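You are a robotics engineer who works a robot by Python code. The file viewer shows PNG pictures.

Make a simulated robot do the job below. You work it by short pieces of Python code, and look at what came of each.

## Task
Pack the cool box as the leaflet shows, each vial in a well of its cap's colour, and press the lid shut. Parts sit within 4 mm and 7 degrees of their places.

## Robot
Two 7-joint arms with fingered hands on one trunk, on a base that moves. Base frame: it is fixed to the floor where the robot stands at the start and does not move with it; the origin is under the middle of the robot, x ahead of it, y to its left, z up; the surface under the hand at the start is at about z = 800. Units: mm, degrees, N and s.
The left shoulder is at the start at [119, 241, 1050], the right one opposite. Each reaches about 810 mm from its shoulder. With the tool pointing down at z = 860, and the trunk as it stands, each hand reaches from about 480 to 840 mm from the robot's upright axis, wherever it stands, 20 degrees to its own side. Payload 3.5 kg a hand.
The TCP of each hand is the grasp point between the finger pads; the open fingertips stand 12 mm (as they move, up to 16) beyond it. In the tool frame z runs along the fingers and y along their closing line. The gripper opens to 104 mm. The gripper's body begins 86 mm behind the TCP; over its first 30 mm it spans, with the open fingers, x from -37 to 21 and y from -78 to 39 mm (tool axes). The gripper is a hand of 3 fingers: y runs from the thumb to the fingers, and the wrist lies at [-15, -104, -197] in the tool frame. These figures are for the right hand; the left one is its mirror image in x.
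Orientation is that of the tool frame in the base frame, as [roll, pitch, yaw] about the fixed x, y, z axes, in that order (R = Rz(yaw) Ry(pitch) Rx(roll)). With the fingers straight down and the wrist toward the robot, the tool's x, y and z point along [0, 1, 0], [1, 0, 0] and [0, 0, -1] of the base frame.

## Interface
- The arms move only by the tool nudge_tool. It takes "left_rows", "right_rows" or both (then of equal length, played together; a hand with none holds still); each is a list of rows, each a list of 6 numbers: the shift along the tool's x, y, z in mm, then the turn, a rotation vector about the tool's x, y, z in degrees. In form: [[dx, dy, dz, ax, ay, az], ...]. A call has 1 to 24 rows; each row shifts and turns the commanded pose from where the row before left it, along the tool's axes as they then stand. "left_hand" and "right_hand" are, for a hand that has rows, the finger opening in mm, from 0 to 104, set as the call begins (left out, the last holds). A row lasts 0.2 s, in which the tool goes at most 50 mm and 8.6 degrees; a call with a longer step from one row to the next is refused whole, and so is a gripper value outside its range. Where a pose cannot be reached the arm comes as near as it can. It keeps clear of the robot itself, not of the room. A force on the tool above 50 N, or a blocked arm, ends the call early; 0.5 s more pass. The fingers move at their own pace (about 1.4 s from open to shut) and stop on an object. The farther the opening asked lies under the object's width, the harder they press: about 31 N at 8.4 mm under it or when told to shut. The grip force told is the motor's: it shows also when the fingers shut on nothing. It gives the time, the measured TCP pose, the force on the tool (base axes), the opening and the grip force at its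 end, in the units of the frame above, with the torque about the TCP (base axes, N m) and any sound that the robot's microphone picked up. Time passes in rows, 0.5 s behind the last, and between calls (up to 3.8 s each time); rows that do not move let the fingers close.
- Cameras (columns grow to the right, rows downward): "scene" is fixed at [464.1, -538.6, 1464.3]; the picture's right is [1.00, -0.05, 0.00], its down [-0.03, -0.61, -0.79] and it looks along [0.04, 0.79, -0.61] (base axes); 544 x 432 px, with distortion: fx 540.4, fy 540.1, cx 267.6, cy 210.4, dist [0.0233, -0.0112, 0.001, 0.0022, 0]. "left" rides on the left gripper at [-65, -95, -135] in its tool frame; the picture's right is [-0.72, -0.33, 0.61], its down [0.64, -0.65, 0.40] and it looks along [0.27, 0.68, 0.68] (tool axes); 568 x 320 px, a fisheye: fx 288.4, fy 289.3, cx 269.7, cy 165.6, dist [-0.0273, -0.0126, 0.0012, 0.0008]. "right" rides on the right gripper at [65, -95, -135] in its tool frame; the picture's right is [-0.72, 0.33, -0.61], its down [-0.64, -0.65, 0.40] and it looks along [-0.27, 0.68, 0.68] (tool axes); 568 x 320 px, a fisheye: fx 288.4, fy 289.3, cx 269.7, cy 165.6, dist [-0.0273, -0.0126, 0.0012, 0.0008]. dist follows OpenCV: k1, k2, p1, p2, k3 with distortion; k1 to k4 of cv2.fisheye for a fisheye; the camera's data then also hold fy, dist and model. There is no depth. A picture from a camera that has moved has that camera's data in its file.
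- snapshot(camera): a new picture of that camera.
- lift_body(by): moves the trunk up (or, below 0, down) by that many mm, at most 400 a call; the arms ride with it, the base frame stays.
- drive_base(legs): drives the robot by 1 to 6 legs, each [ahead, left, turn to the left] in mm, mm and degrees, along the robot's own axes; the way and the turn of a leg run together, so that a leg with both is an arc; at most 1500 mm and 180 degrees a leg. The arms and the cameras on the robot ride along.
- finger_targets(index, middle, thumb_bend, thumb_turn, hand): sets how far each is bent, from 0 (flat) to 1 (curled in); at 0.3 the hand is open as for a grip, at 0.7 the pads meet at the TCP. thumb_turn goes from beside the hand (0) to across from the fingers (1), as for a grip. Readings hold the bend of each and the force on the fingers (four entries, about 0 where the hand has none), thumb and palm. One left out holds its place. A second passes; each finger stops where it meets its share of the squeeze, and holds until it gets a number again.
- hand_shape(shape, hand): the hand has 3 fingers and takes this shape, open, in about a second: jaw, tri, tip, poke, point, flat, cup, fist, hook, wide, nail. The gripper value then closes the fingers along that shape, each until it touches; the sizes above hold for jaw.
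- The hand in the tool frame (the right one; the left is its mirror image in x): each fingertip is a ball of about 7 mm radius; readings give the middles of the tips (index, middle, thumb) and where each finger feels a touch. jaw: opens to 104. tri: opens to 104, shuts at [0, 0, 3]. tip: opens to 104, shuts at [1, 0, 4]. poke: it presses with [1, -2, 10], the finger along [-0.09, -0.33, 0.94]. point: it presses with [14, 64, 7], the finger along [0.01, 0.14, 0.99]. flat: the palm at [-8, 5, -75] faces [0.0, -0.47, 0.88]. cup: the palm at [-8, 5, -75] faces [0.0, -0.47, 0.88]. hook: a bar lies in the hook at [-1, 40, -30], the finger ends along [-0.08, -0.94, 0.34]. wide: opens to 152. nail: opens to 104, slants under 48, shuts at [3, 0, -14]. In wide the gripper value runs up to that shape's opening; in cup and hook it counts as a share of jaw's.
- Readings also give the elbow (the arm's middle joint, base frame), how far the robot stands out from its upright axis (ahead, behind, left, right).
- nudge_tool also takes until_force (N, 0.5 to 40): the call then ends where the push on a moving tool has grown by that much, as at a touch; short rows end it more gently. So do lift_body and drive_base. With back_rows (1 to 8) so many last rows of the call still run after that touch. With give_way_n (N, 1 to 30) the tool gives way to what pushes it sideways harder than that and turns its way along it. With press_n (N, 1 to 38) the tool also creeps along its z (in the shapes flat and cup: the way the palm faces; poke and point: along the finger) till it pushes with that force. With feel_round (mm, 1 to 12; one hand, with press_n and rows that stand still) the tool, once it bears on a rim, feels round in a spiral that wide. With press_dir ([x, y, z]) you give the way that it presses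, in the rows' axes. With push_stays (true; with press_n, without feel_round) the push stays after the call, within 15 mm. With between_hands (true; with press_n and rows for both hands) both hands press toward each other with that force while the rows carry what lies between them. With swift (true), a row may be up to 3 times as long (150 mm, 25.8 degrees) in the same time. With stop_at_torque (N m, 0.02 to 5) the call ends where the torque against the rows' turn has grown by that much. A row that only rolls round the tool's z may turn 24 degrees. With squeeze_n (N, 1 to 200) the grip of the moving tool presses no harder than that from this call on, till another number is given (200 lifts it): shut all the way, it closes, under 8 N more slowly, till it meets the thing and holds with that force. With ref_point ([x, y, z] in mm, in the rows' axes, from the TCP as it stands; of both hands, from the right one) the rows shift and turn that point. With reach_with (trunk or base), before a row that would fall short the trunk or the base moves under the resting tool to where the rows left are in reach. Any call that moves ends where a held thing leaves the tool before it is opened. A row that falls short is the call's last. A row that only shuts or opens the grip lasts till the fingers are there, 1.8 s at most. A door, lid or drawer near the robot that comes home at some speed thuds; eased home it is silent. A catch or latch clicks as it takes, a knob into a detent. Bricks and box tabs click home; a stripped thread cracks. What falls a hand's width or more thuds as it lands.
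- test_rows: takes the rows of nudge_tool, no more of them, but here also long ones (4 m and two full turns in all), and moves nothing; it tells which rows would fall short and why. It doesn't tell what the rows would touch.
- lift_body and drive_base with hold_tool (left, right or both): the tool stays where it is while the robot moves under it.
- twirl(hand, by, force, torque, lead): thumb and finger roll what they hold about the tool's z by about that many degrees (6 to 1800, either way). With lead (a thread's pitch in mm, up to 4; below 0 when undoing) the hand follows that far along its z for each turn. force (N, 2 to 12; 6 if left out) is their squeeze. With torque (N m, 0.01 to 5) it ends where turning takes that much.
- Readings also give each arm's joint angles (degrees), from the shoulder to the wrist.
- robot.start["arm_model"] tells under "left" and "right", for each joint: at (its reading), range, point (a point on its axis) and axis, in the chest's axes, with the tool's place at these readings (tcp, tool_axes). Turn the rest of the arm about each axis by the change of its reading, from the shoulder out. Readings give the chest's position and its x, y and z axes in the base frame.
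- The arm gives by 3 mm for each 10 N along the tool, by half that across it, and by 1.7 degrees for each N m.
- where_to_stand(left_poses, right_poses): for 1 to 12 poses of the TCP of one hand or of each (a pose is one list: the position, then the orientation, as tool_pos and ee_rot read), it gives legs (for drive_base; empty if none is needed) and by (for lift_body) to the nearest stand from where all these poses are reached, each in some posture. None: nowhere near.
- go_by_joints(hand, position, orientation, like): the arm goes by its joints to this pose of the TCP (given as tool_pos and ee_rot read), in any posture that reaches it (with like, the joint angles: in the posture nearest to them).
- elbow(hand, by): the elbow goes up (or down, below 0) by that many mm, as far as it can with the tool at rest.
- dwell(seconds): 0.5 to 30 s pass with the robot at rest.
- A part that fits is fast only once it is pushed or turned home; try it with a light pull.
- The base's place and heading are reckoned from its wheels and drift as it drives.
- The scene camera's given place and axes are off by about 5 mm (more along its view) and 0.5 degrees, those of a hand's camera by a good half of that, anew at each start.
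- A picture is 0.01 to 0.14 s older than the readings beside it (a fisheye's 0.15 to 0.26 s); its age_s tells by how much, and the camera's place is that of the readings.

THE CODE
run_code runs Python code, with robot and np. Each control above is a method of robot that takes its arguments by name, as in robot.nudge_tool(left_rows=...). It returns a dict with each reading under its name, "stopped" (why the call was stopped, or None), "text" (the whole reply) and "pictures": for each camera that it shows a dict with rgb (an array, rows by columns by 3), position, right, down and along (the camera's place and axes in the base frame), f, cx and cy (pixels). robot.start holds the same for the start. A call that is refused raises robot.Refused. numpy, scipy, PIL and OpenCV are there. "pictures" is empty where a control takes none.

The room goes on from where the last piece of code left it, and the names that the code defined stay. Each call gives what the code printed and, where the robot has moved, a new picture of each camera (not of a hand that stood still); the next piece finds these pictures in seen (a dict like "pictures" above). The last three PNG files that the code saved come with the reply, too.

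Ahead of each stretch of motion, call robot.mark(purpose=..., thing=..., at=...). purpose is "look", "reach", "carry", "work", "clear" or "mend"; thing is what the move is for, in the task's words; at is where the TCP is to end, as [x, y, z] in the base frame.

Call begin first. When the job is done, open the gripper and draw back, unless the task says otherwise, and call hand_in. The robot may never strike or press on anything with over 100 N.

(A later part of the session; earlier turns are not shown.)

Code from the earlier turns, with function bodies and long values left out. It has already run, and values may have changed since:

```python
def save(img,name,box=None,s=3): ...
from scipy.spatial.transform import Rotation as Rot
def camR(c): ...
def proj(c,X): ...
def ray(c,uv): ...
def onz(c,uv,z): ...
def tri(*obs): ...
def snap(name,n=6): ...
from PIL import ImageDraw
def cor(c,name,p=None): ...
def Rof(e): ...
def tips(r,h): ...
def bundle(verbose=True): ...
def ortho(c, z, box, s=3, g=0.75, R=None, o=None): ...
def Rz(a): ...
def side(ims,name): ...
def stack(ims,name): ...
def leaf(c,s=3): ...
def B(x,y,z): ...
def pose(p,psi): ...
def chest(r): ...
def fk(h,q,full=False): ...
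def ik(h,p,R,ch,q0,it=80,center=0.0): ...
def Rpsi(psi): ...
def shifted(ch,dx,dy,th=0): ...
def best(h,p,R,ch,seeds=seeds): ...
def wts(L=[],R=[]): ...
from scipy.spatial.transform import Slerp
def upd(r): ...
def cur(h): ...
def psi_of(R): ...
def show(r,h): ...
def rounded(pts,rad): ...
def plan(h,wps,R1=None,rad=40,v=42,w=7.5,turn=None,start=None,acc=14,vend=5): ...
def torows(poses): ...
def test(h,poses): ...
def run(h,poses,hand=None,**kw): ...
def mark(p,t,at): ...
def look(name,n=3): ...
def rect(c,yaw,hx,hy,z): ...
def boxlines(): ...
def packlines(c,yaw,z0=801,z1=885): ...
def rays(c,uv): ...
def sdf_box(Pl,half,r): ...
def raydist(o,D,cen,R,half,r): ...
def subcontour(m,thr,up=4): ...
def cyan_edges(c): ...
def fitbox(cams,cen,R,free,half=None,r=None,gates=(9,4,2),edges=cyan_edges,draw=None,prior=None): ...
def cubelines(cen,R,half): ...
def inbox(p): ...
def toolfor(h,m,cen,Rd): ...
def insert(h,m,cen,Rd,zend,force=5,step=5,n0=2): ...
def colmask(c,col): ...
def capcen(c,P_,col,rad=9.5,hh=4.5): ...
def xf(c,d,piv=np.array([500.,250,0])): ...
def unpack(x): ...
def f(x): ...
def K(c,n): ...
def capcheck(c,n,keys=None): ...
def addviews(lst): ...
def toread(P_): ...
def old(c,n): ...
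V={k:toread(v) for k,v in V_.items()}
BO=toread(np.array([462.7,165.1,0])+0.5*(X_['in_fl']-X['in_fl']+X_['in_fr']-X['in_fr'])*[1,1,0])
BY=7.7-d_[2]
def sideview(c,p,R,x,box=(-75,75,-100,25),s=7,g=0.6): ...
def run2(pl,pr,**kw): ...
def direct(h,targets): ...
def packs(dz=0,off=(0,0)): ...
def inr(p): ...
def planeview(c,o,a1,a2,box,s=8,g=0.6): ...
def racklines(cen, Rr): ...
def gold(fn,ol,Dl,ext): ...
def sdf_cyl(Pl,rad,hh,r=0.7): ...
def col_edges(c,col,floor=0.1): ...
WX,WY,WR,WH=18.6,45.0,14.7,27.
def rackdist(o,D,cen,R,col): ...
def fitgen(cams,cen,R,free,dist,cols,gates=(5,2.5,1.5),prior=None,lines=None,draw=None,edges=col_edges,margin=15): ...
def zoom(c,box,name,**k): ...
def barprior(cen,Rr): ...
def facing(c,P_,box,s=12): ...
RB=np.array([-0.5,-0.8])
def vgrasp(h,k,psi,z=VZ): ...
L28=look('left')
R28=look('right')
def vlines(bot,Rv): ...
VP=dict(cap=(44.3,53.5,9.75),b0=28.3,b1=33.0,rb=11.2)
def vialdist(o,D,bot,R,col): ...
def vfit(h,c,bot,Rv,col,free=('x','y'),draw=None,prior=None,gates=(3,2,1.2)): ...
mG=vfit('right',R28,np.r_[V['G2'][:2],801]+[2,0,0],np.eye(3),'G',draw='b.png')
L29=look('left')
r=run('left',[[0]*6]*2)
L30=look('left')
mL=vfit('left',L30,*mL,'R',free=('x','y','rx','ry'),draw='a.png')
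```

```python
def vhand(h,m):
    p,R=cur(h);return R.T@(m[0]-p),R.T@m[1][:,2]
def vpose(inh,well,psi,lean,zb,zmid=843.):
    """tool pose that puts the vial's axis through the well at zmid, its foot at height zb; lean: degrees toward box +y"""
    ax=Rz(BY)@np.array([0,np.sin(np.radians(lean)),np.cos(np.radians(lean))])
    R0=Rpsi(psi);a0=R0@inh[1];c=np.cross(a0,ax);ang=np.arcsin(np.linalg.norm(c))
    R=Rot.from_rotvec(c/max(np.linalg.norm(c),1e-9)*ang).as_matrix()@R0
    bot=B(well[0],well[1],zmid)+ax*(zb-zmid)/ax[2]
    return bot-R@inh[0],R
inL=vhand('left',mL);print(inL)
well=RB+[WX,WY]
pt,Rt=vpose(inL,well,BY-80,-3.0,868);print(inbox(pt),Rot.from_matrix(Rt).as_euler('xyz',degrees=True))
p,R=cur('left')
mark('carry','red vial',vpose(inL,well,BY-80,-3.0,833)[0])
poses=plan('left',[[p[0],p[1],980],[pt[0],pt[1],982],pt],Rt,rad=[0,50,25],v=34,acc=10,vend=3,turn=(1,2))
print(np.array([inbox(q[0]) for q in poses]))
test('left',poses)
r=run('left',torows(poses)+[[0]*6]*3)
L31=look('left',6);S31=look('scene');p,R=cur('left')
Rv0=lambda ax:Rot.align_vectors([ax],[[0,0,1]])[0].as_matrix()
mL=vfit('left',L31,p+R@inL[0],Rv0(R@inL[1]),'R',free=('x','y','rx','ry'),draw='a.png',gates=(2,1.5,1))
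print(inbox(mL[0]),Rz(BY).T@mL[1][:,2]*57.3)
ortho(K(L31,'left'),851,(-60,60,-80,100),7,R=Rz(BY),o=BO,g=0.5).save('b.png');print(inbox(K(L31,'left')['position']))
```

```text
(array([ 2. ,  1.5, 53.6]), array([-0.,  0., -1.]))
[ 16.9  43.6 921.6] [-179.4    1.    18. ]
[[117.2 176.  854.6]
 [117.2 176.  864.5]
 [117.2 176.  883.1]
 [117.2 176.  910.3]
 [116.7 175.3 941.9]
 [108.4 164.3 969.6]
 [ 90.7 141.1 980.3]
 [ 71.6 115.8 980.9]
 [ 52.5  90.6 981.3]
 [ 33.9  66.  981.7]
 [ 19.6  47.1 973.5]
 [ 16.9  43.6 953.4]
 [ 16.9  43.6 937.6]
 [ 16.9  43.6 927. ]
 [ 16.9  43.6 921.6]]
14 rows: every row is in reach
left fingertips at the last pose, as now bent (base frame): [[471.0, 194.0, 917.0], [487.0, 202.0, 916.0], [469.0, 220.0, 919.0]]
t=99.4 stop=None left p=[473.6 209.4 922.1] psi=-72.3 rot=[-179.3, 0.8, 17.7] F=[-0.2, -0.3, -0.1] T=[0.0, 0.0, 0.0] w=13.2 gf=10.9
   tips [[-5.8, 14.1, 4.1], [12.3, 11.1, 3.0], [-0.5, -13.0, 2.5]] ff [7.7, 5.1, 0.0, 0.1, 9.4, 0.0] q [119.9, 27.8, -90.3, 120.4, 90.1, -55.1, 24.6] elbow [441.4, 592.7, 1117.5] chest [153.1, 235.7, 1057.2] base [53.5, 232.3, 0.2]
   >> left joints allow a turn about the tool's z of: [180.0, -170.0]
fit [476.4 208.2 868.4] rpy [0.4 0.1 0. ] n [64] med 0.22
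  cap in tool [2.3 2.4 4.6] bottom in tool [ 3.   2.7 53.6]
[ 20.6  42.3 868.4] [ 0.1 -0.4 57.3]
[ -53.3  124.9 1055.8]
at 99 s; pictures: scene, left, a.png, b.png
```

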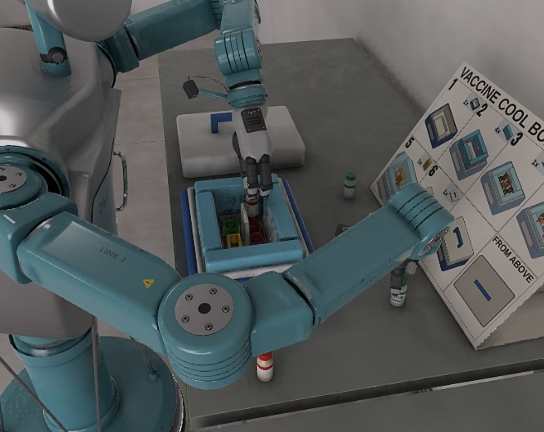

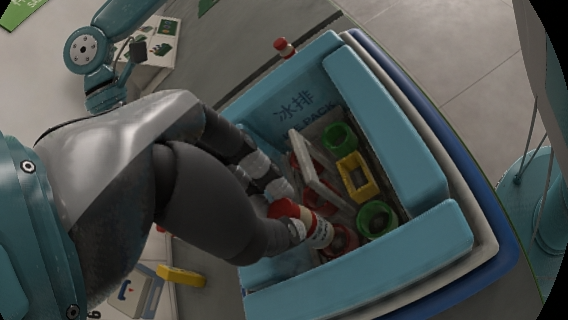

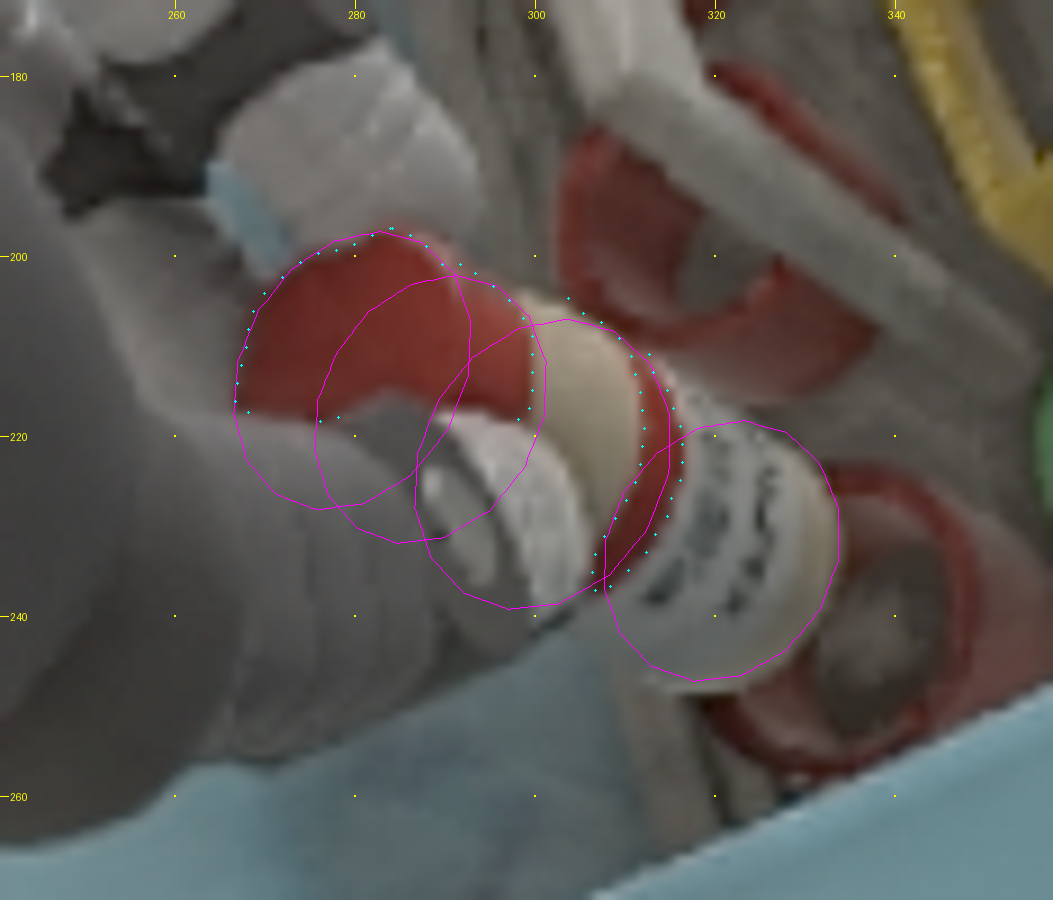

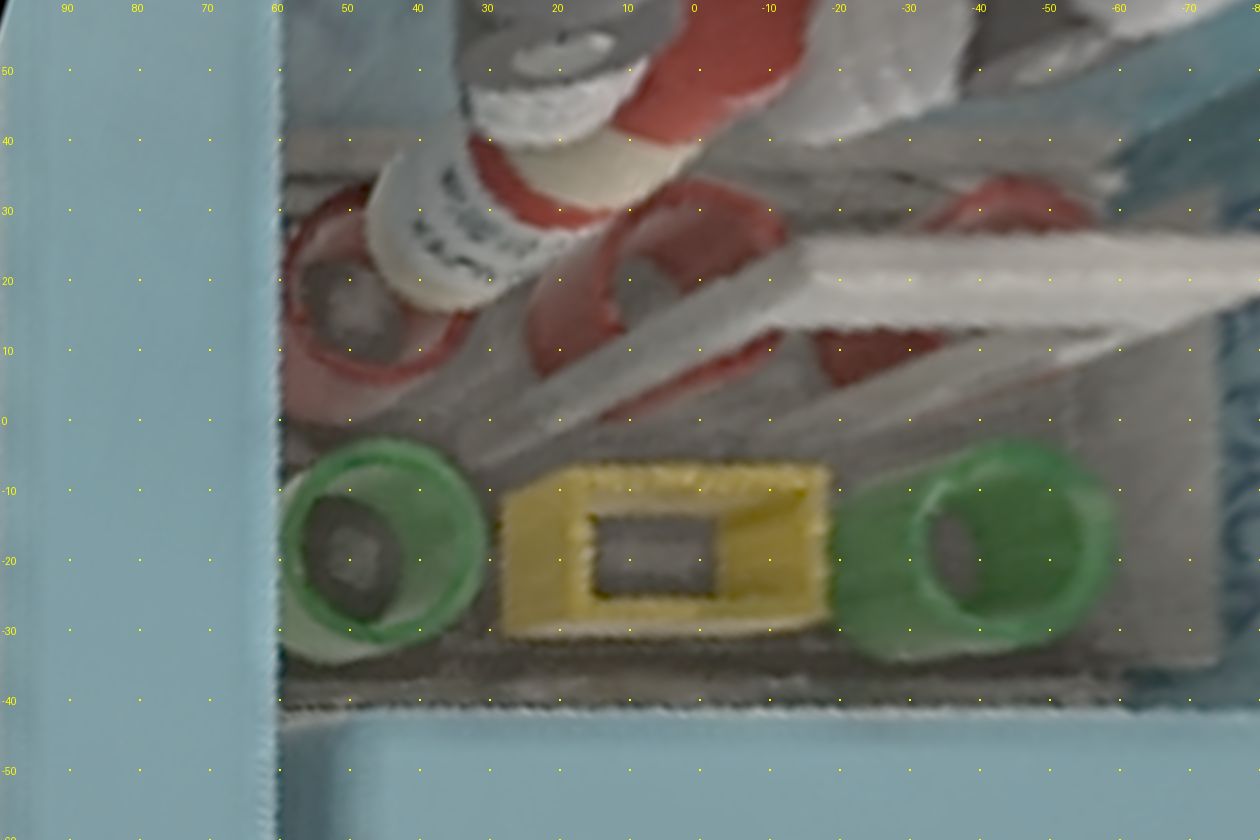

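```python
def vinsert(h,inh,well,psi,lean,z0,z1,force=2.5,step=4):
    p0,R0=cur(h);pt,Rt=vpose(inh,well,psi,lean,z0);poses=[(p0,R0)]
    sl=Slerp([0,1],Rot.from_matrix([R0,Rt]))
    for t in(0.4,0.8,1): poses.append((p0+(pt-p0)*t,sl(t).as_matrix()))
    n=int(np.ceil((z0-z1)/step))
    for z in np.linspace(z0,z1,n+1)[1:]: poses.append(vpose(inh,well,psi,lean,z))
    r=run(h,poses,until_force=force);p,R=cur(h);print('  foot',inbox(p+R@inh[0]));return r
mL=(B(20.4,42.9,868.4),mL[1]);inL=vhand('left',mL)
r=vinsert('left',inL,(19.7,45.0),BY-80,-2.5,859,833)
L32=look('left',6);S32=look('scene');p,R=cur('left')
zoom(K(L32,'left'),(240,150,400,290),'a.png',g=0.5,lines=vlines(p+R@inL[0],Rv0(R@inL[1])))
zoom(K(S32,'scene'),(205,150,305,255),'b.png',g=0.7)
```

```text
t=101.4 stop=stopped in row 8 (left hand): the force on the tool changed by as much as was asked; the commanded pose now lies on the row's line, as far along as the tool got left p=[471.4 208.8 901. ] psi=-72.1 rot=[-177.4, 0.7, 17.9] F=[-0.3, 0.1, 0.4] T=[0.04, -0.01, 0.01] w=13.8 gf=13.8
   tips [[-6.9, 14.1, 3.9], [9.9, 12.0, 3.5], [-0.1, -12.7, 2.4]] ff [8.8, 7.3, 0.0, 0.0, 12.3, 0.1] q [118.4, 26.4, -92.1, 120.3, 87.6, -55.4, 25.8] elbow [449.0, 584.6, 1110.7] chest [152.9, 235.8, 1057.2] base [53.5, 232.3, 0.2]
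   >> left joints allow a turn about the tool's z of: [180.0, -170.0]
   >> stopped in row 8 (left hand): the force on the tool changed by as much as was asked; the commanded pose now lies on the row's line, as far along as the tool got
  foot [ 17.9  44.4 847.3]
at 101 s; pictures: scene, left, a.png, b.png
```

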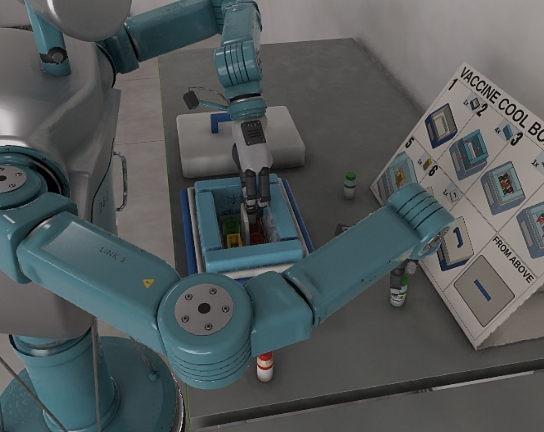

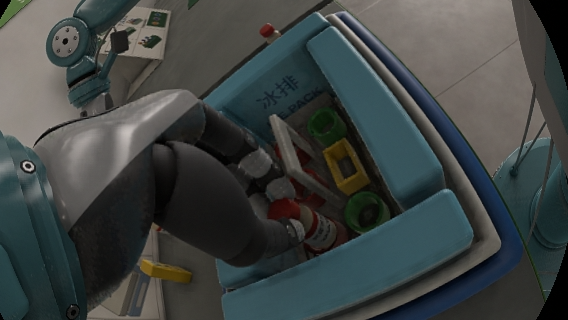

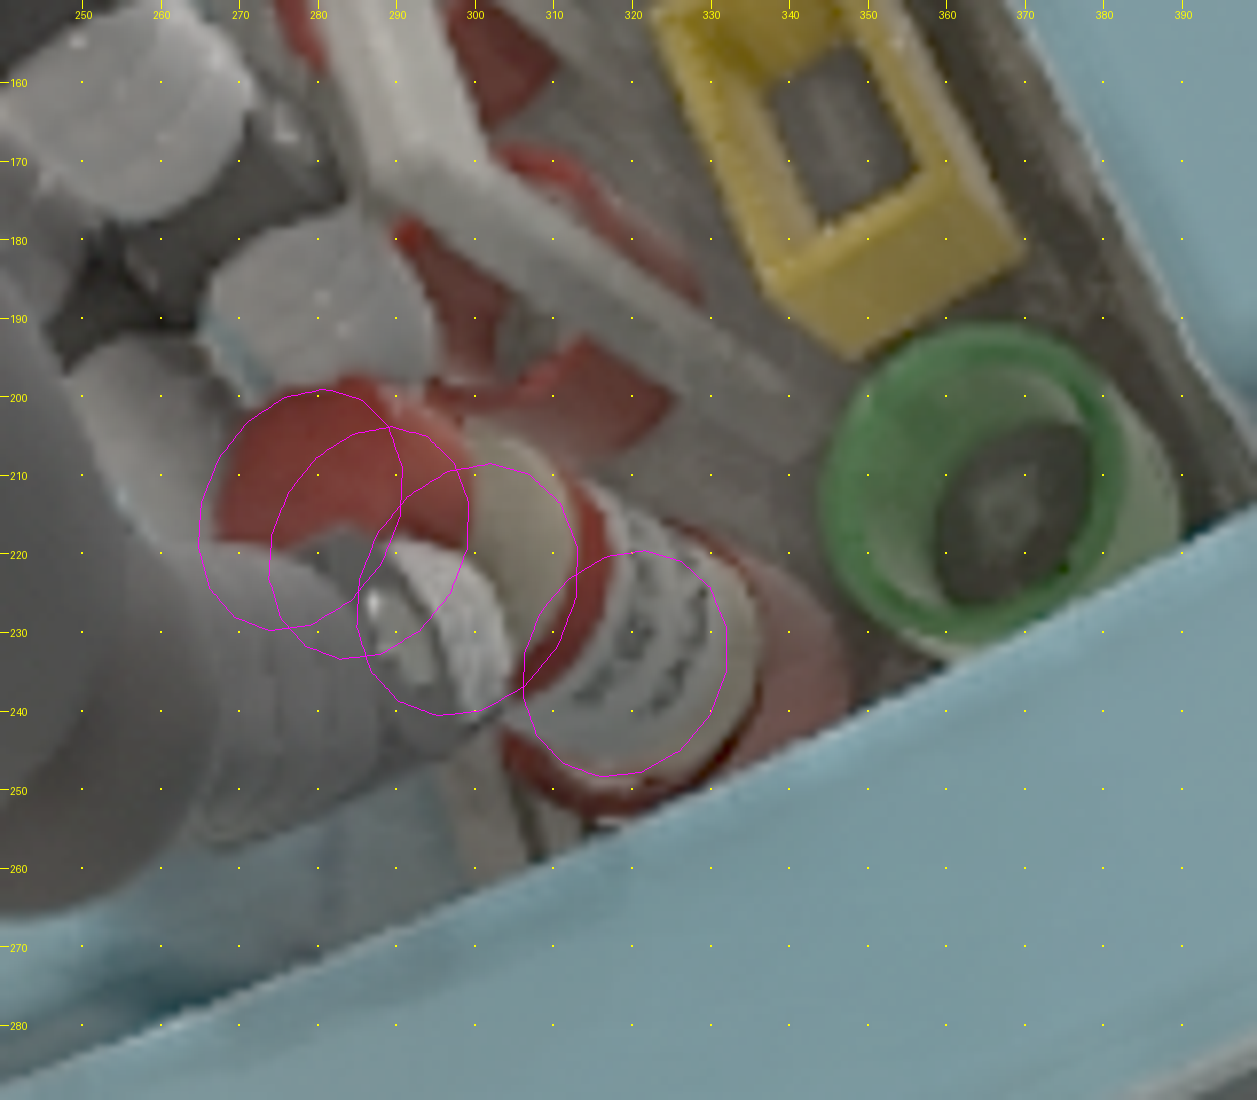

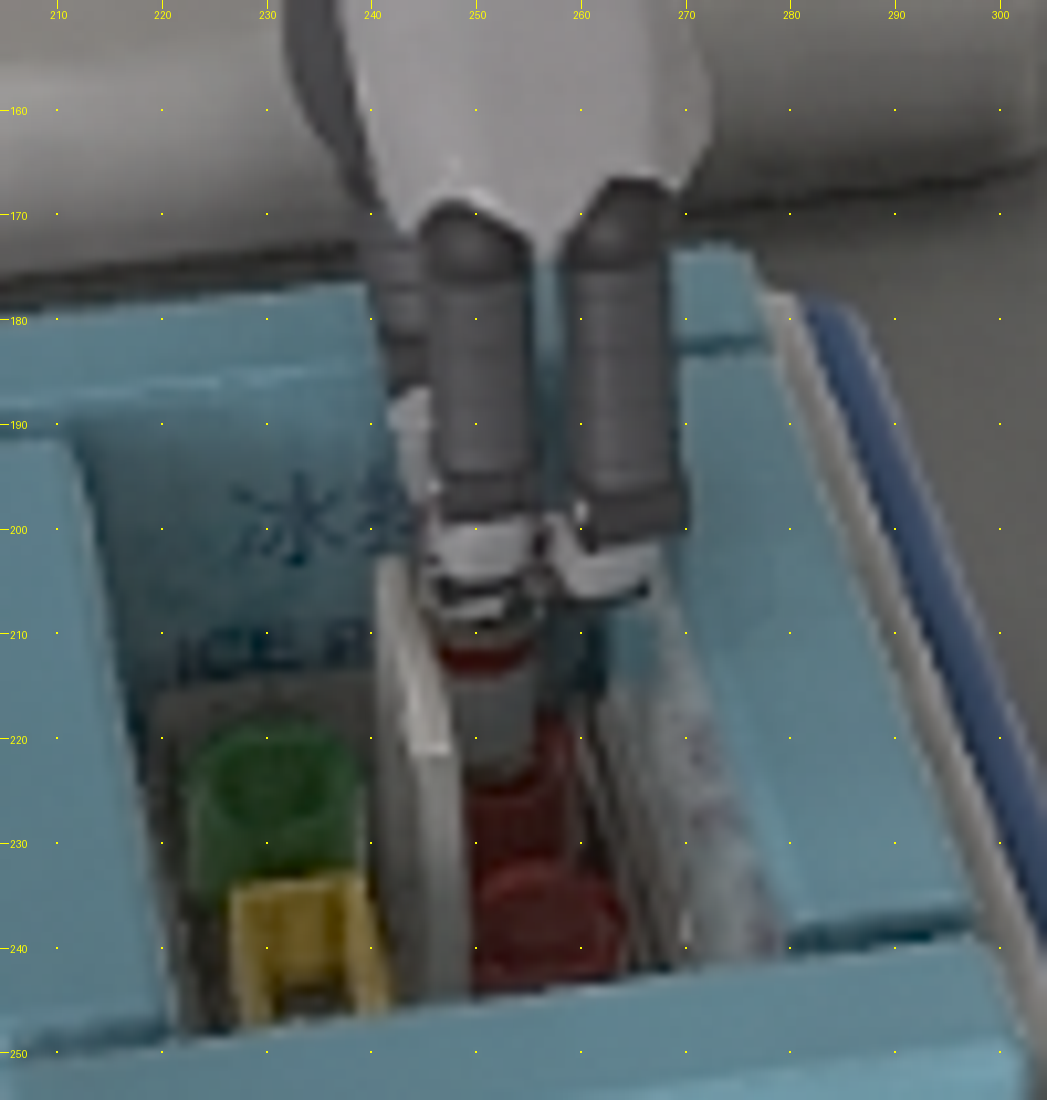

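```python
ortho(K(L32,'left'),850,(-40,50,-10,80),12,R=Rz(BY),o=BO,g=0.45).save('a.png');print(inbox(K(L32,'left')['position']))
mL2=vfit('left',L32,p+R@inL[0],Rv0(R@inL[1]),'R',free=('x','y','z','rx','ry'),draw='b.png',gates=(2.5,1.5,1))
print(inbox(mL2[0]),Rz(BY).T@mL2[1][:,2]*57.3)
```

```text
[ -57.3  120.7 1038. ]
fit [469.7 210.5 847.8] rpy [3.6 2.7 0.1] n [70] med 0.21
  cap in tool [0.2 1.7 4.3] bottom in tool [-0.5  0.3 53.3]
[ 14.3  45.5 847.8] [ 2.2 -4.  57.1]
at 101 s; pictures: a.png, b.png
```

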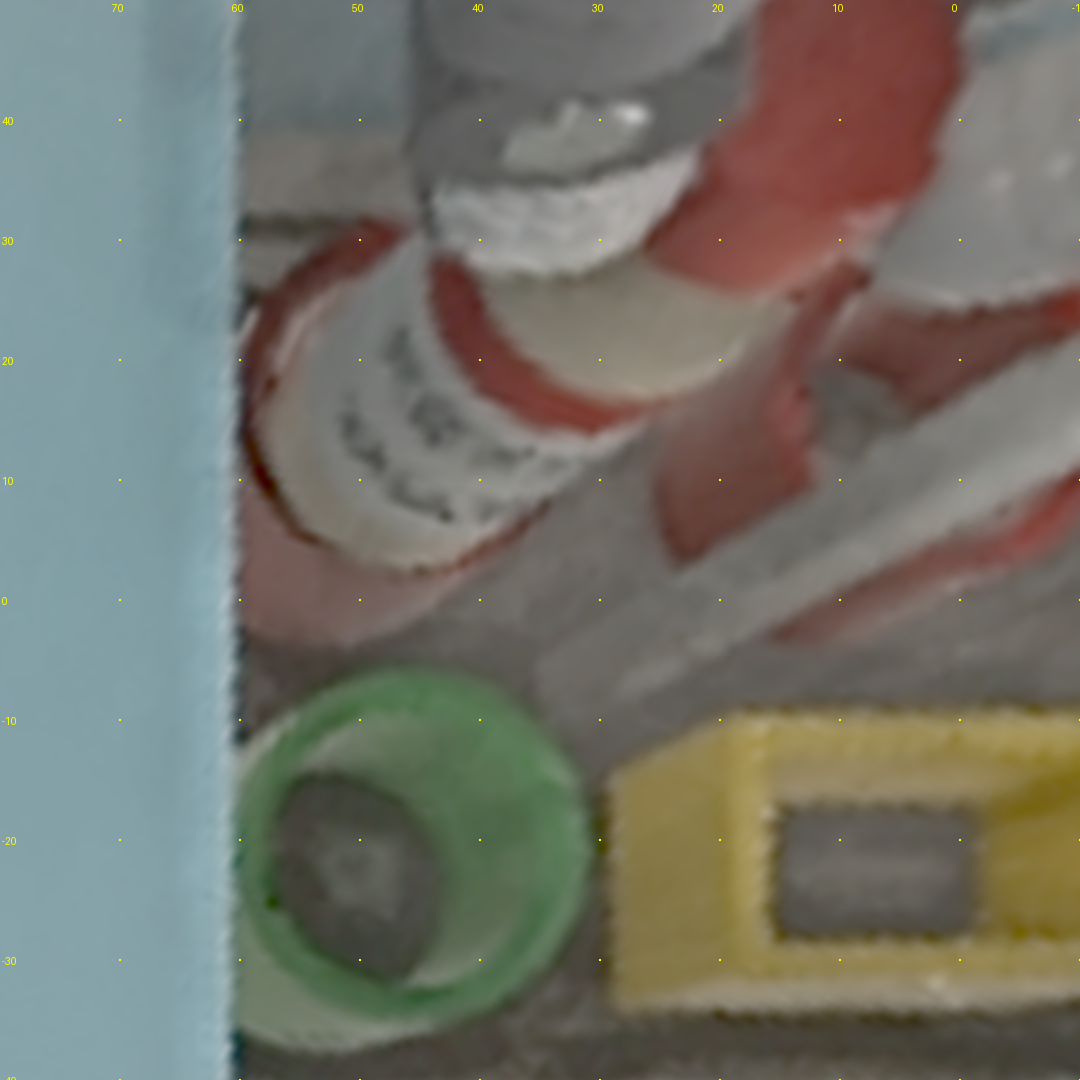

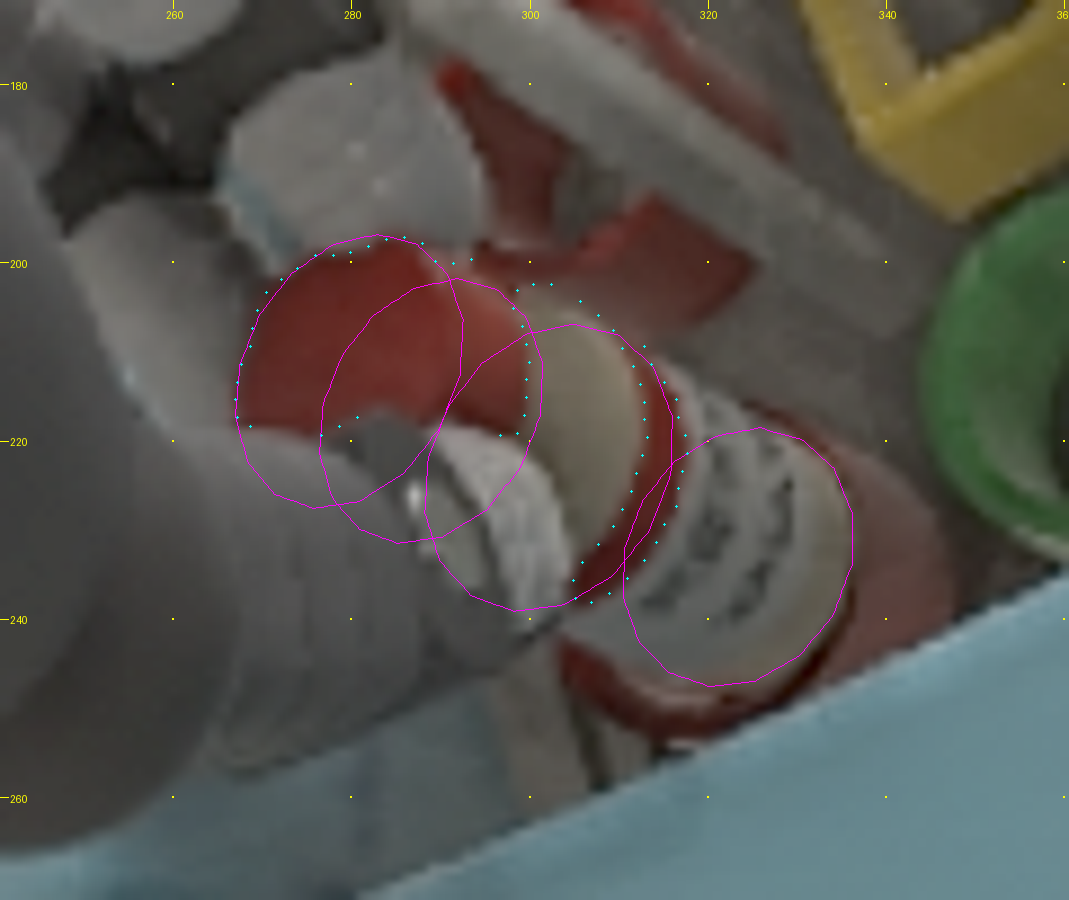

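```python
def steps(h,deltas,**kw):
    p,R=cur(h);poses=[(p,R)]
    for d in deltas: poses.append((poses[-1][0]+Rz(BY)@np.array(d,float),R))
    return run(h,poses,**kw)
r=steps('left',[[0.8,-0.3,2],[2.3,-0.9,0.5],[0,0,0],[0,0,-2]]+[[0,0.1,-3]]*5,until_force=2.5)
L33=look('left',6);p,R=cur('left');print(inbox(p))
ortho(K(L33,'left'),850,(-40,50,-10,80),12,R=Rz(BY),o=BO,g=0.45).save('a.png')
```

```text
t=103.5 stop=None left p=[474.8 208.7 887.1] psi=-72.1 rot=[-177.4, 0.7, 17.9] F=[0.4, 0.1, 0.4] T=[0.01, -0.03, -0.03] w=13.5 gf=11.9
   tips [[-5.0, 13.9, 4.1], [10.8, 10.6, 3.6], [-0.2, -13.8, 1.6]] ff [9.0, 6.6, 0.0, 0.0, 10.0, 0.0] q [116.6, 26.2, -93.2, 120.1, 85.3, -54.6, 25.8] elbow [448.1, 582.5, 1099.3] chest [153.0, 235.8, 1057.2] base [53.5, 232.3, 0.2]
   >> left joints allow a turn about the tool's z of: [180.0, -170.0]
[ 19.1  43.  887.1]
at 104 s; pictures: scene, left, a.png
```

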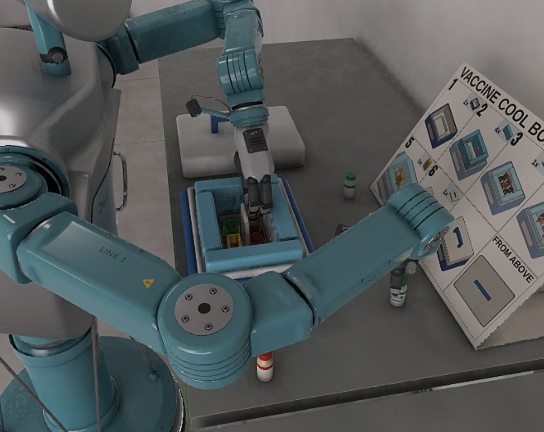

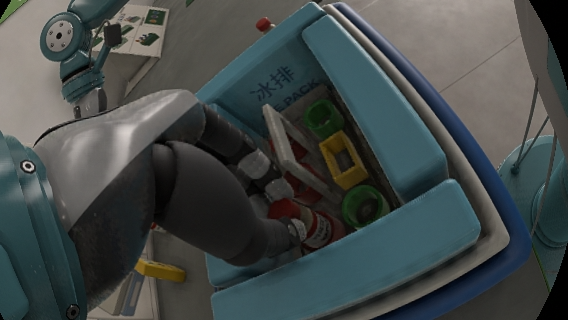

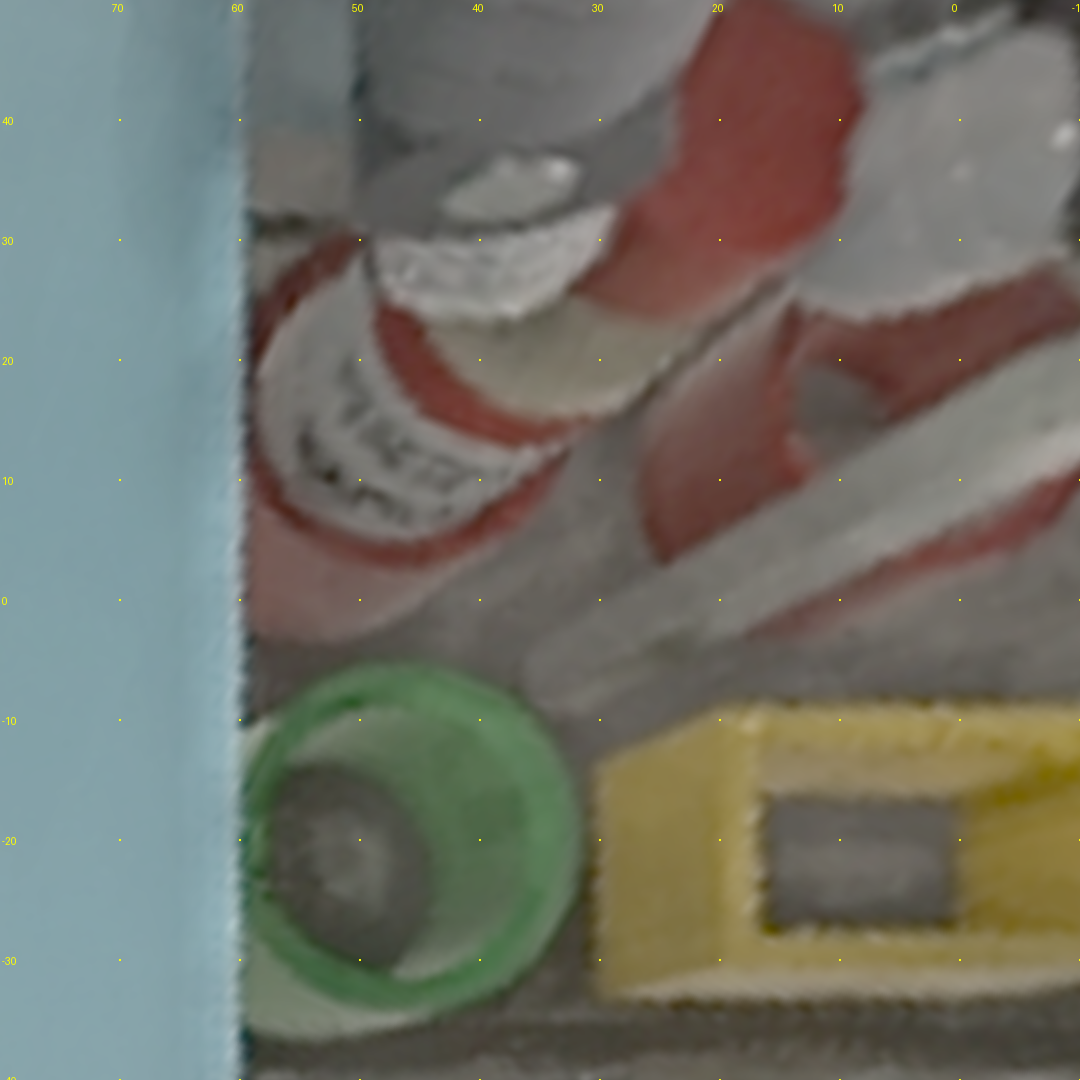

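```python
r=steps('left',[[0,0.1,-2.5]]*2,until_force=2.5)
p,R=cur('left')
mark('clear','red vial',p+[0,0,45])
r=run('left',[[0]*6]*2,hand=22)
R34=look('right');mG=vfit('right',R34,*mG,'G')
pR,RR=cur('right');c_=RR.T@(mG[0]+[0,0,49.7]-pR);sh=c_-[-2.5,1.3,3.8];print('shift',sh)
gL,RL=vgrasp('left','G1',-60,854);gL=gL-RL@np.array([-0.7,1.0,0])
p,R=cur('left')
pl=plan('left',[p-R[:,2]*58,gL+[-25,-20,85],gL+[0,0,30],gL],RL,rad=[0,20,45,16],v=36,acc=9,vend=3,turn=(1,3))
print(np.array([inbox(q[0]) for q in pl]))
test('left',pl)
mark('reach','green vial',gL)
r=run('left',torows(pl[:5]))
L34=look('left')
```

```text
t=104.3 stop=None left p=[474.9 208.  882.5] psi=-72.1 rot=[-177.4, 0.6, 17.9] F=[-0.6, 0.0, 0.1] T=[0.02, -0.02, 0.0] w=13.5 gf=11.6
   tips [[-5.0, 13.9, 4.1], [10.8, 10.6, 3.6], [-0.2, -13.8, 1.6]] ff [9.0, 6.9, 0.1, 0.0, 10.1, 0.0] q [116.1, 26.4, -93.6, 120.2, 84.4, -54.2, 25.9] elbow [448.0, 584.0, 1099.8] chest [152.9, 235.7, 1057.2] base [53.5, 232.3, 0.2]
   >> left joints allow a turn about the tool's z of: [180.0, -160.0]
t=105.7 stop=None left p=[474.8 207.7 882.3] psi=-72.1 rot=[-177.4, 0.6, 17.9] F=[0.9, -1.1, -0.5] T=[0.03, 0.04, -0.05] w=20.2 gf=0.1
   tips [[-5.8, 17.0, 4.5], [11.2, 16.2, 3.3], [-1.0, -17.9, 2.4]] ff [0.0, 0.5, 0.1, 0.0, 1.1, 0.1] q [116.1, 26.3, -93.6, 120.2, 84.4, -54.3, 26.0] elbow [447.3, 585.8, 1099.7] chest [153.0, 235.7, 1057.2] base [53.5, 232.3, 0.2]
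   >> left joints allow a turn about the tool's z of: [180.0, -160.0]
fit [706.2  52.8 801. ] rpy [0. 0. 0.] n [75] med 0.09
  cap in tool [-6.3  1.   4.1] bottom in tool [-6.2  1.  53.1]
shift [-3.8 -0.3 -0.4]
[[ 19.   42.  882.3]
 [ 19.2  41.6 892.6]
 [ 19.5  40.7 911.5]
 [ 26.4  42.9 937. ]
 [ 57.   58.2 940. ]
 [ 88.6  74.3 939.8]
 [120.2  90.3 939.6]
 [151.9 106.3 939.4]
 [183.3 122.3 937.7]
 [209.1 135.9 925.8]
 [223.2 144.  905.1]
 [231.4 148.8 886.1]
 [233.7 150.2 870.4]
 [233.8 150.3 859.6]
 [233.8 150.3 854. ]]
14 rows: every row is in reach
left fingertips at the last pose, as now bent (base frame): [[677.0, 329.0, 850.0], [691.0, 338.0, 851.0], [663.0, 361.0, 852.0]]
t=107.0 stop=None left p=[510.  230.8 940. ] psi=-70.9 rot=[-177.6, 0.2, 19.1] F=[-0.2, -0.3, -0.3] T=[-0.05, 0.03, -0.01] w=22.2 gf=0.0
   tips [[-6.3, 18.0, 3.6], [11.5, 16.9, 3.9], [0.1, -19.2, 3.4]] ff [0.0, 0.0, 0.0, 0.1, 0.0, 0.0] q [120.3, 29.7, -88.3, 113.4, 96.4, -59.3, 15.4] elbow [440.0, 602.1, 1119.6] chest [153.0, 235.6, 1057.2] base [53.5, 232.3, 0.2]
   >> left joints allow a turn about the tool's z of: [160.0, -180.0]
at 107 s; pictures: scene, left
```

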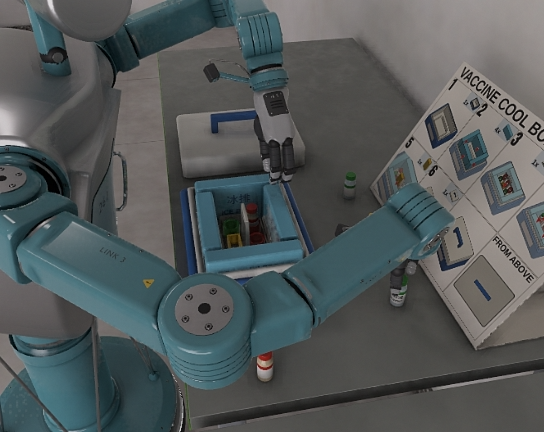

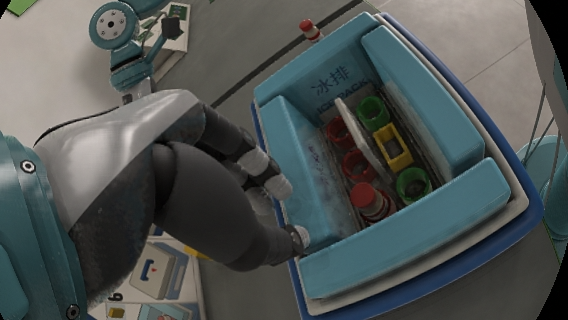

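```python
R35=look('right');mG=vfit('right',R35,*mG,'G')
pR,RR=cur('right');sh=RR.T@(mG[0]+[0,0,49.7]-pR)-[-2.5,1.3,3.8];print('shift',sh)
pl=plan('left',[gL+[-25,-20,85],gL+[0,0,30],gL],RL,rad=[0,45,16],v=36,acc=12,vend=3,turn=(0,2))
rr=[[*(sh/2),0,0,0]]*2
r=run2(torows(pl)+[[0]*6]*1,[list(map(float,x)) for x in rr],left_hand=38,right_hand=25)
R36=look('right');mG=vfit('right',R36,*mG,'G',draw='a.png')
```

```text
fit [705.9  52.4 801. ] rpy [0. 0. 0.] n [74] med 0.1
  cap in tool [-6.2  0.7  3.9] bottom in tool [-6.1  0.6 52.9]
shift [-3.7 -0.6 -0.6]
t=109.8 stop=None left p=[673.3 345.7 854.1] psi=-59.9 rot=[-179.9, -0.1, 30.1] F=[-0.7, -0.5, 0.5] T=[-0.01, 0.01, 0.0] w=37.6 gf=0.0
   tips [[-6.2, 25.9, 4.4], [11.3, 26.4, 3.8], [-0.1, -25.2, 3.1]] ff [0.1, 0.1, 0.0, 0.0, 0.0, 0.0] q [106.4, 36.8, -90.2, 86.1, 98.1, -53.7, -13.4] elbow [429.8, 634.3, 1052.6] chest [152.7, 233.9, 1055.6] base [53.5, 232.3, 0.2]
   >> left joints allow a turn about the tool's z of: [60.0, -170.0]
   >> right joints allow a turn about the tool's z of: [170.0, -40.0]
t=109.8 stop=None right p=[703.9  51.8 854.6] psi=62.1 rot=[-180.0, 0.1, 152.1] F=[-0.8, 0.8, 0.0] T=[0.02, 0.02, -0.02] w=26.3 gf=0.1
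   tips [[5.8, 19.2, 4.0], [-11.4, 18.7, 3.9], [0.1, -19.9, 3.6]] ff [0.0, 0.1, 0.1, 0.0, 0.0, 0.0] q [97.8, 39.7, -75.1, 74.4, 99.6, -65.1, -31.5] elbow [421.9, -177.2, 1021.3] chest [152.7, 233.9, 1055.6] base [53.5, 232.3, 0.2]
   >> left joints allow a turn about the tool's z of: [60.0, -170.0]
   >> right joints allow a turn about the tool's z of: [170.0, -40.0]
fit [706.7  52.7 801. ] rpy [0. 0. 0.] n [74] med 0.12
  cap in tool [-2.   2.1  4.6] bottom in tool [-1.9  2.1 53.6]
at 110 s; pictures: scene, right, left, a.png
```

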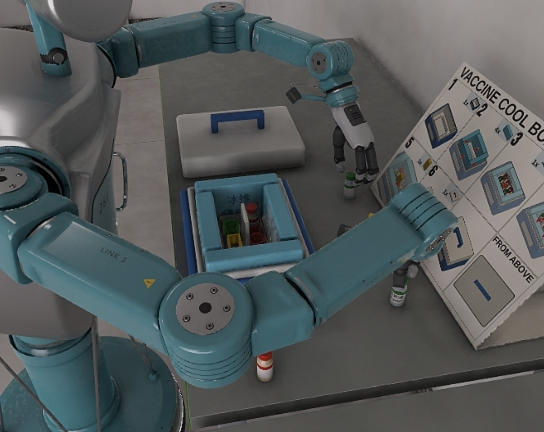

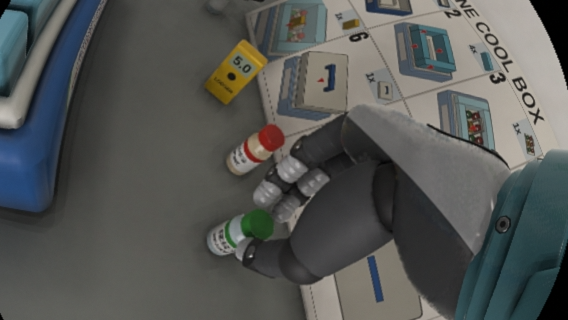

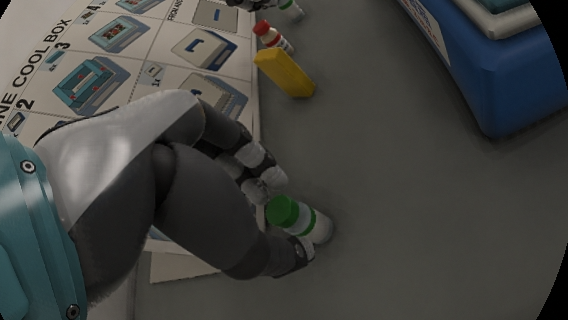

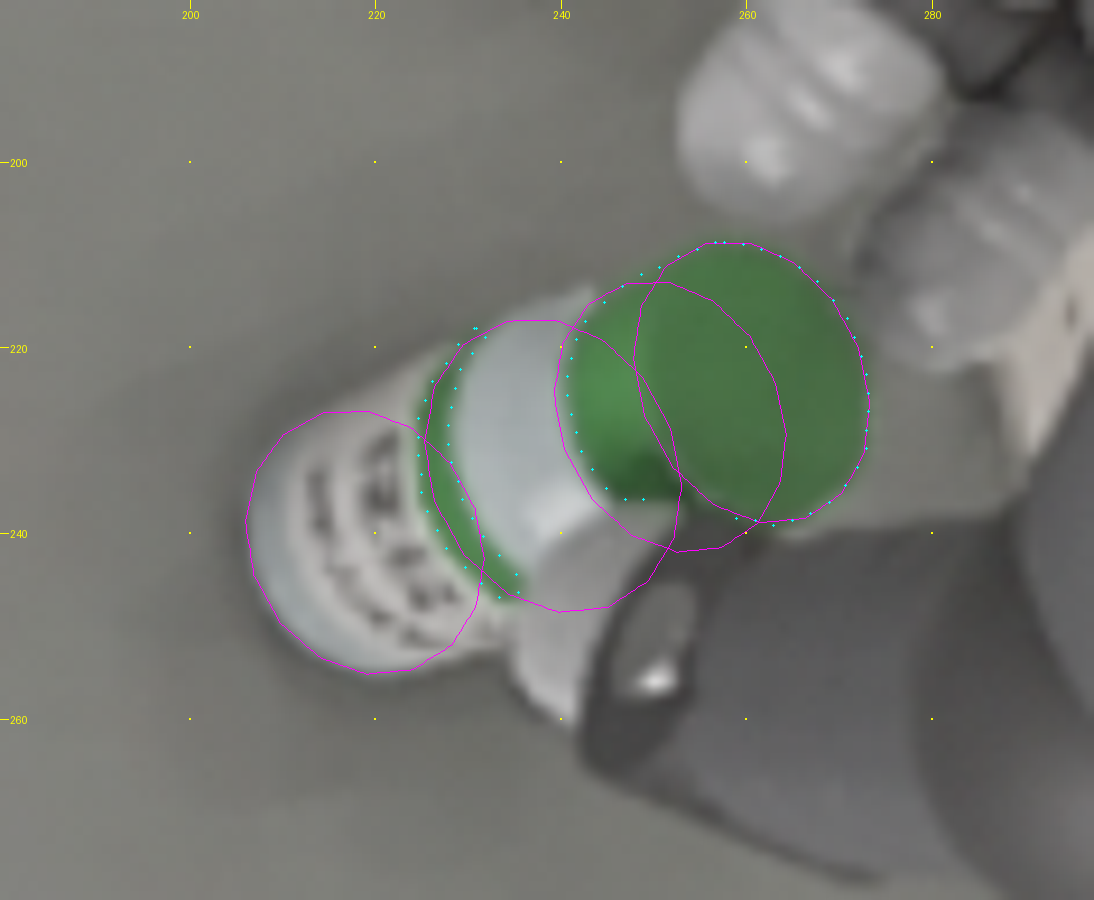

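```python
mark('reach','green vial',cur('right')[0])
r=run('right',[[0.2,0.3,0.6,0,0,0]]+[[0]*6]*4,hand=9);print(r.get('right_touch'))
assert r['right_finger forces'][4]>4
R37=look('right');mG=vfit('right',R37,*mG,'G',free=('x','y','rx','ry'))
inR=vhand('right',mG)
well=RB+[-WX,-WY]+[0.5,0]
pt,Rt=vpose(inR,well,BY+100,2.5,858);print(inbox(pt),Rot.from_matrix(Rt).as_euler('xyz',degrees=True))
p,R=cur('right')
mark('carry','green vial',vpose(inR,well,BY+100,2.5,830)[0])
poses=plan('right',[[p[0],p[1],978],[pt[0],pt[1],982],pt],Rt,rad=[0,60,25],v=36,acc=10,vend=2.5,turn=(1,2))
print(np.array([inbox(q[0]) for q in poses]))
test('right',poses)
```

```text
t=111.7 stop=None right p=[703.9  51.9 854.6] psi=62.1 rot=[-180.0, 0.1, 152.1] F=[0.7, -0.1, -0.1] T=[-0.01, 0.04, -0.03] w=12.8 gf=15.7
   tips [[7.4, 15.2, 4.6], [-10.5, 11.4, 3.5], [0.3, -13.2, 2.9]] ff [10.4, 5.5, 0.0, 0.0, 14.4, 0.1] q [97.8, 39.7, -75.1, 74.4, 99.6, -65.1, -31.5] elbow [421.9, -177.2, 1021.3] chest [152.6, 233.9, 1055.6] base [53.5, 232.3, 0.2]
   >> right joints allow a turn about the tool's z of: [170.0, -40.0]
[[5.6, 11.4, 3.4], [-7.3, 7.9, 3.4], [-0.3, -7.5, 3.4]]
fit [707.8  53.3 801. ] rpy [-1.7  0.3 -0. ] n [66] med 0.14
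  cap in tool [-2.3  4.5  4.6] bottom in tool [-2.7  3.1 53.6]
[-20.  -47.8 911.7] [-179.2   -0.9 -162.1]
[[ 224.4 -143.9  854.6]
 [ 224.4 -143.9  865.4]
 [ 224.4 -143.9  885.8]
 [ 224.4 -143.9  916. ]
 [ 218.5 -141.6  950.5]
 [ 194.9 -132.3  973.9]
 [ 162.5 -119.6  979. ]
 [ 129.7 -106.7  979.6]
 [  98.5  -94.4  980.1]
 [  67.2  -82.1  980.6]
 [  34.4  -69.2  981.1]
 [   2.6  -56.7  981.6]
 [ -18.6  -48.4  967.9]
 [ -20.   -47.8  945.2]
 [ -20.   -47.8  928.2]
 [ -20.   -47.8  917.1]
 [ -20.   -47.8  911.7]]
16 rows: every row is in reach
right fingertips at the last pose, as now bent (base frame): [[438.0, 125.0, 908.0], [456.0, 128.0, 909.0], [453.0, 101.0, 910.0]]
at 112 s; pictures: scene, right
```

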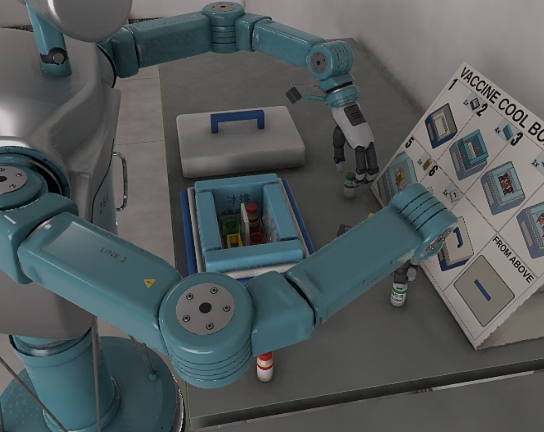

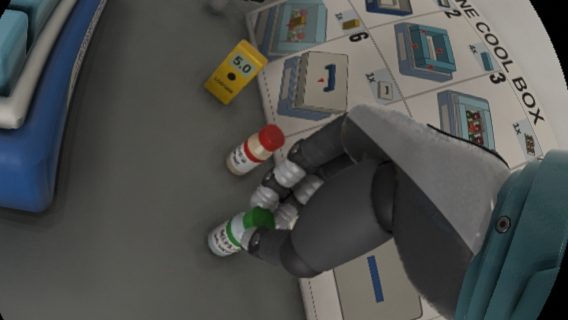

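```python
r=run('right',torows(poses)+[[0]*6]*4)
def vcheck(h,inh,col,box,name='a.png'):
    c=look(h,6);p,R=cur(h)
    m=vfit(h,c,p+R@inh[0],Rv0(R@inh[1]),col,free=('x','y','rx','ry'),gates=(2,1.5,1))
    print('  foot',inbox(m[0]),'lean',Rz(BY).T@m[1][:,2]*57.3,'cam',inbox(K(c,h)['position']))
    s=11;im=ortho(K(c,h),850,box,s,R=Rz(BY),o=BO,g=0.5);d=ImageDraw.Draw(im);cp=K(c,h)['position']
    for a,b in vlines(*m)[:16]:
        q=[]
        for P_ in(a,b):
            Q=inbox(cp+(P_-cp)*(850-cp[2])/(P_[2]-cp[2]));q.append(((box[3]-Q[1])*s,(box[1]-Q[0])*s))
        d.line(q,fill=(255,0,255))
    im.save(name);return m,c
mG,R38=vcheck('right',inR,'G',(-45,45,-75,30))
```

```text
t=115.9 stop=None right p=[449.6 113.4 911.5] psi=107.5 rot=[-179.1, -0.6, -162.5] F=[0.3, -0.3, 0.1] T=[0.01, -0.02, -0.01] w=12.8 gf=13.6
   tips [[5.8, 14.4, 4.2], [-10.2, 11.1, 3.6], [0.3, -13.2, 2.9]] ff [9.1, 4.9, 0.0, 0.1, 11.6, 0.0] q [98.9, 50.9, -68.6, 122.2, 116.2, -76.6, -35.6] elbow [382.7, -223.3, 1033.0] chest [153.3, 234.8, 1054.1] base [53.5, 232.3, 0.2]
   >> right joints allow a turn about the tool's z of: [50.0, -160.0]
fit [450.8 115.7 857.8] rpy [-1.6  1.1 -0. ] n [63] med 0.15
  cap in tool [-3.2  2.9  4.6] bottom in tool [-2.4  2.7 53.6]
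  foot [-17.5 -45.8 857.8] lean [ 1.3  1.4 57.3] cam [ -64.3 -148.  1048.8]
at 116 s; pictures: scene, right, a.png
```

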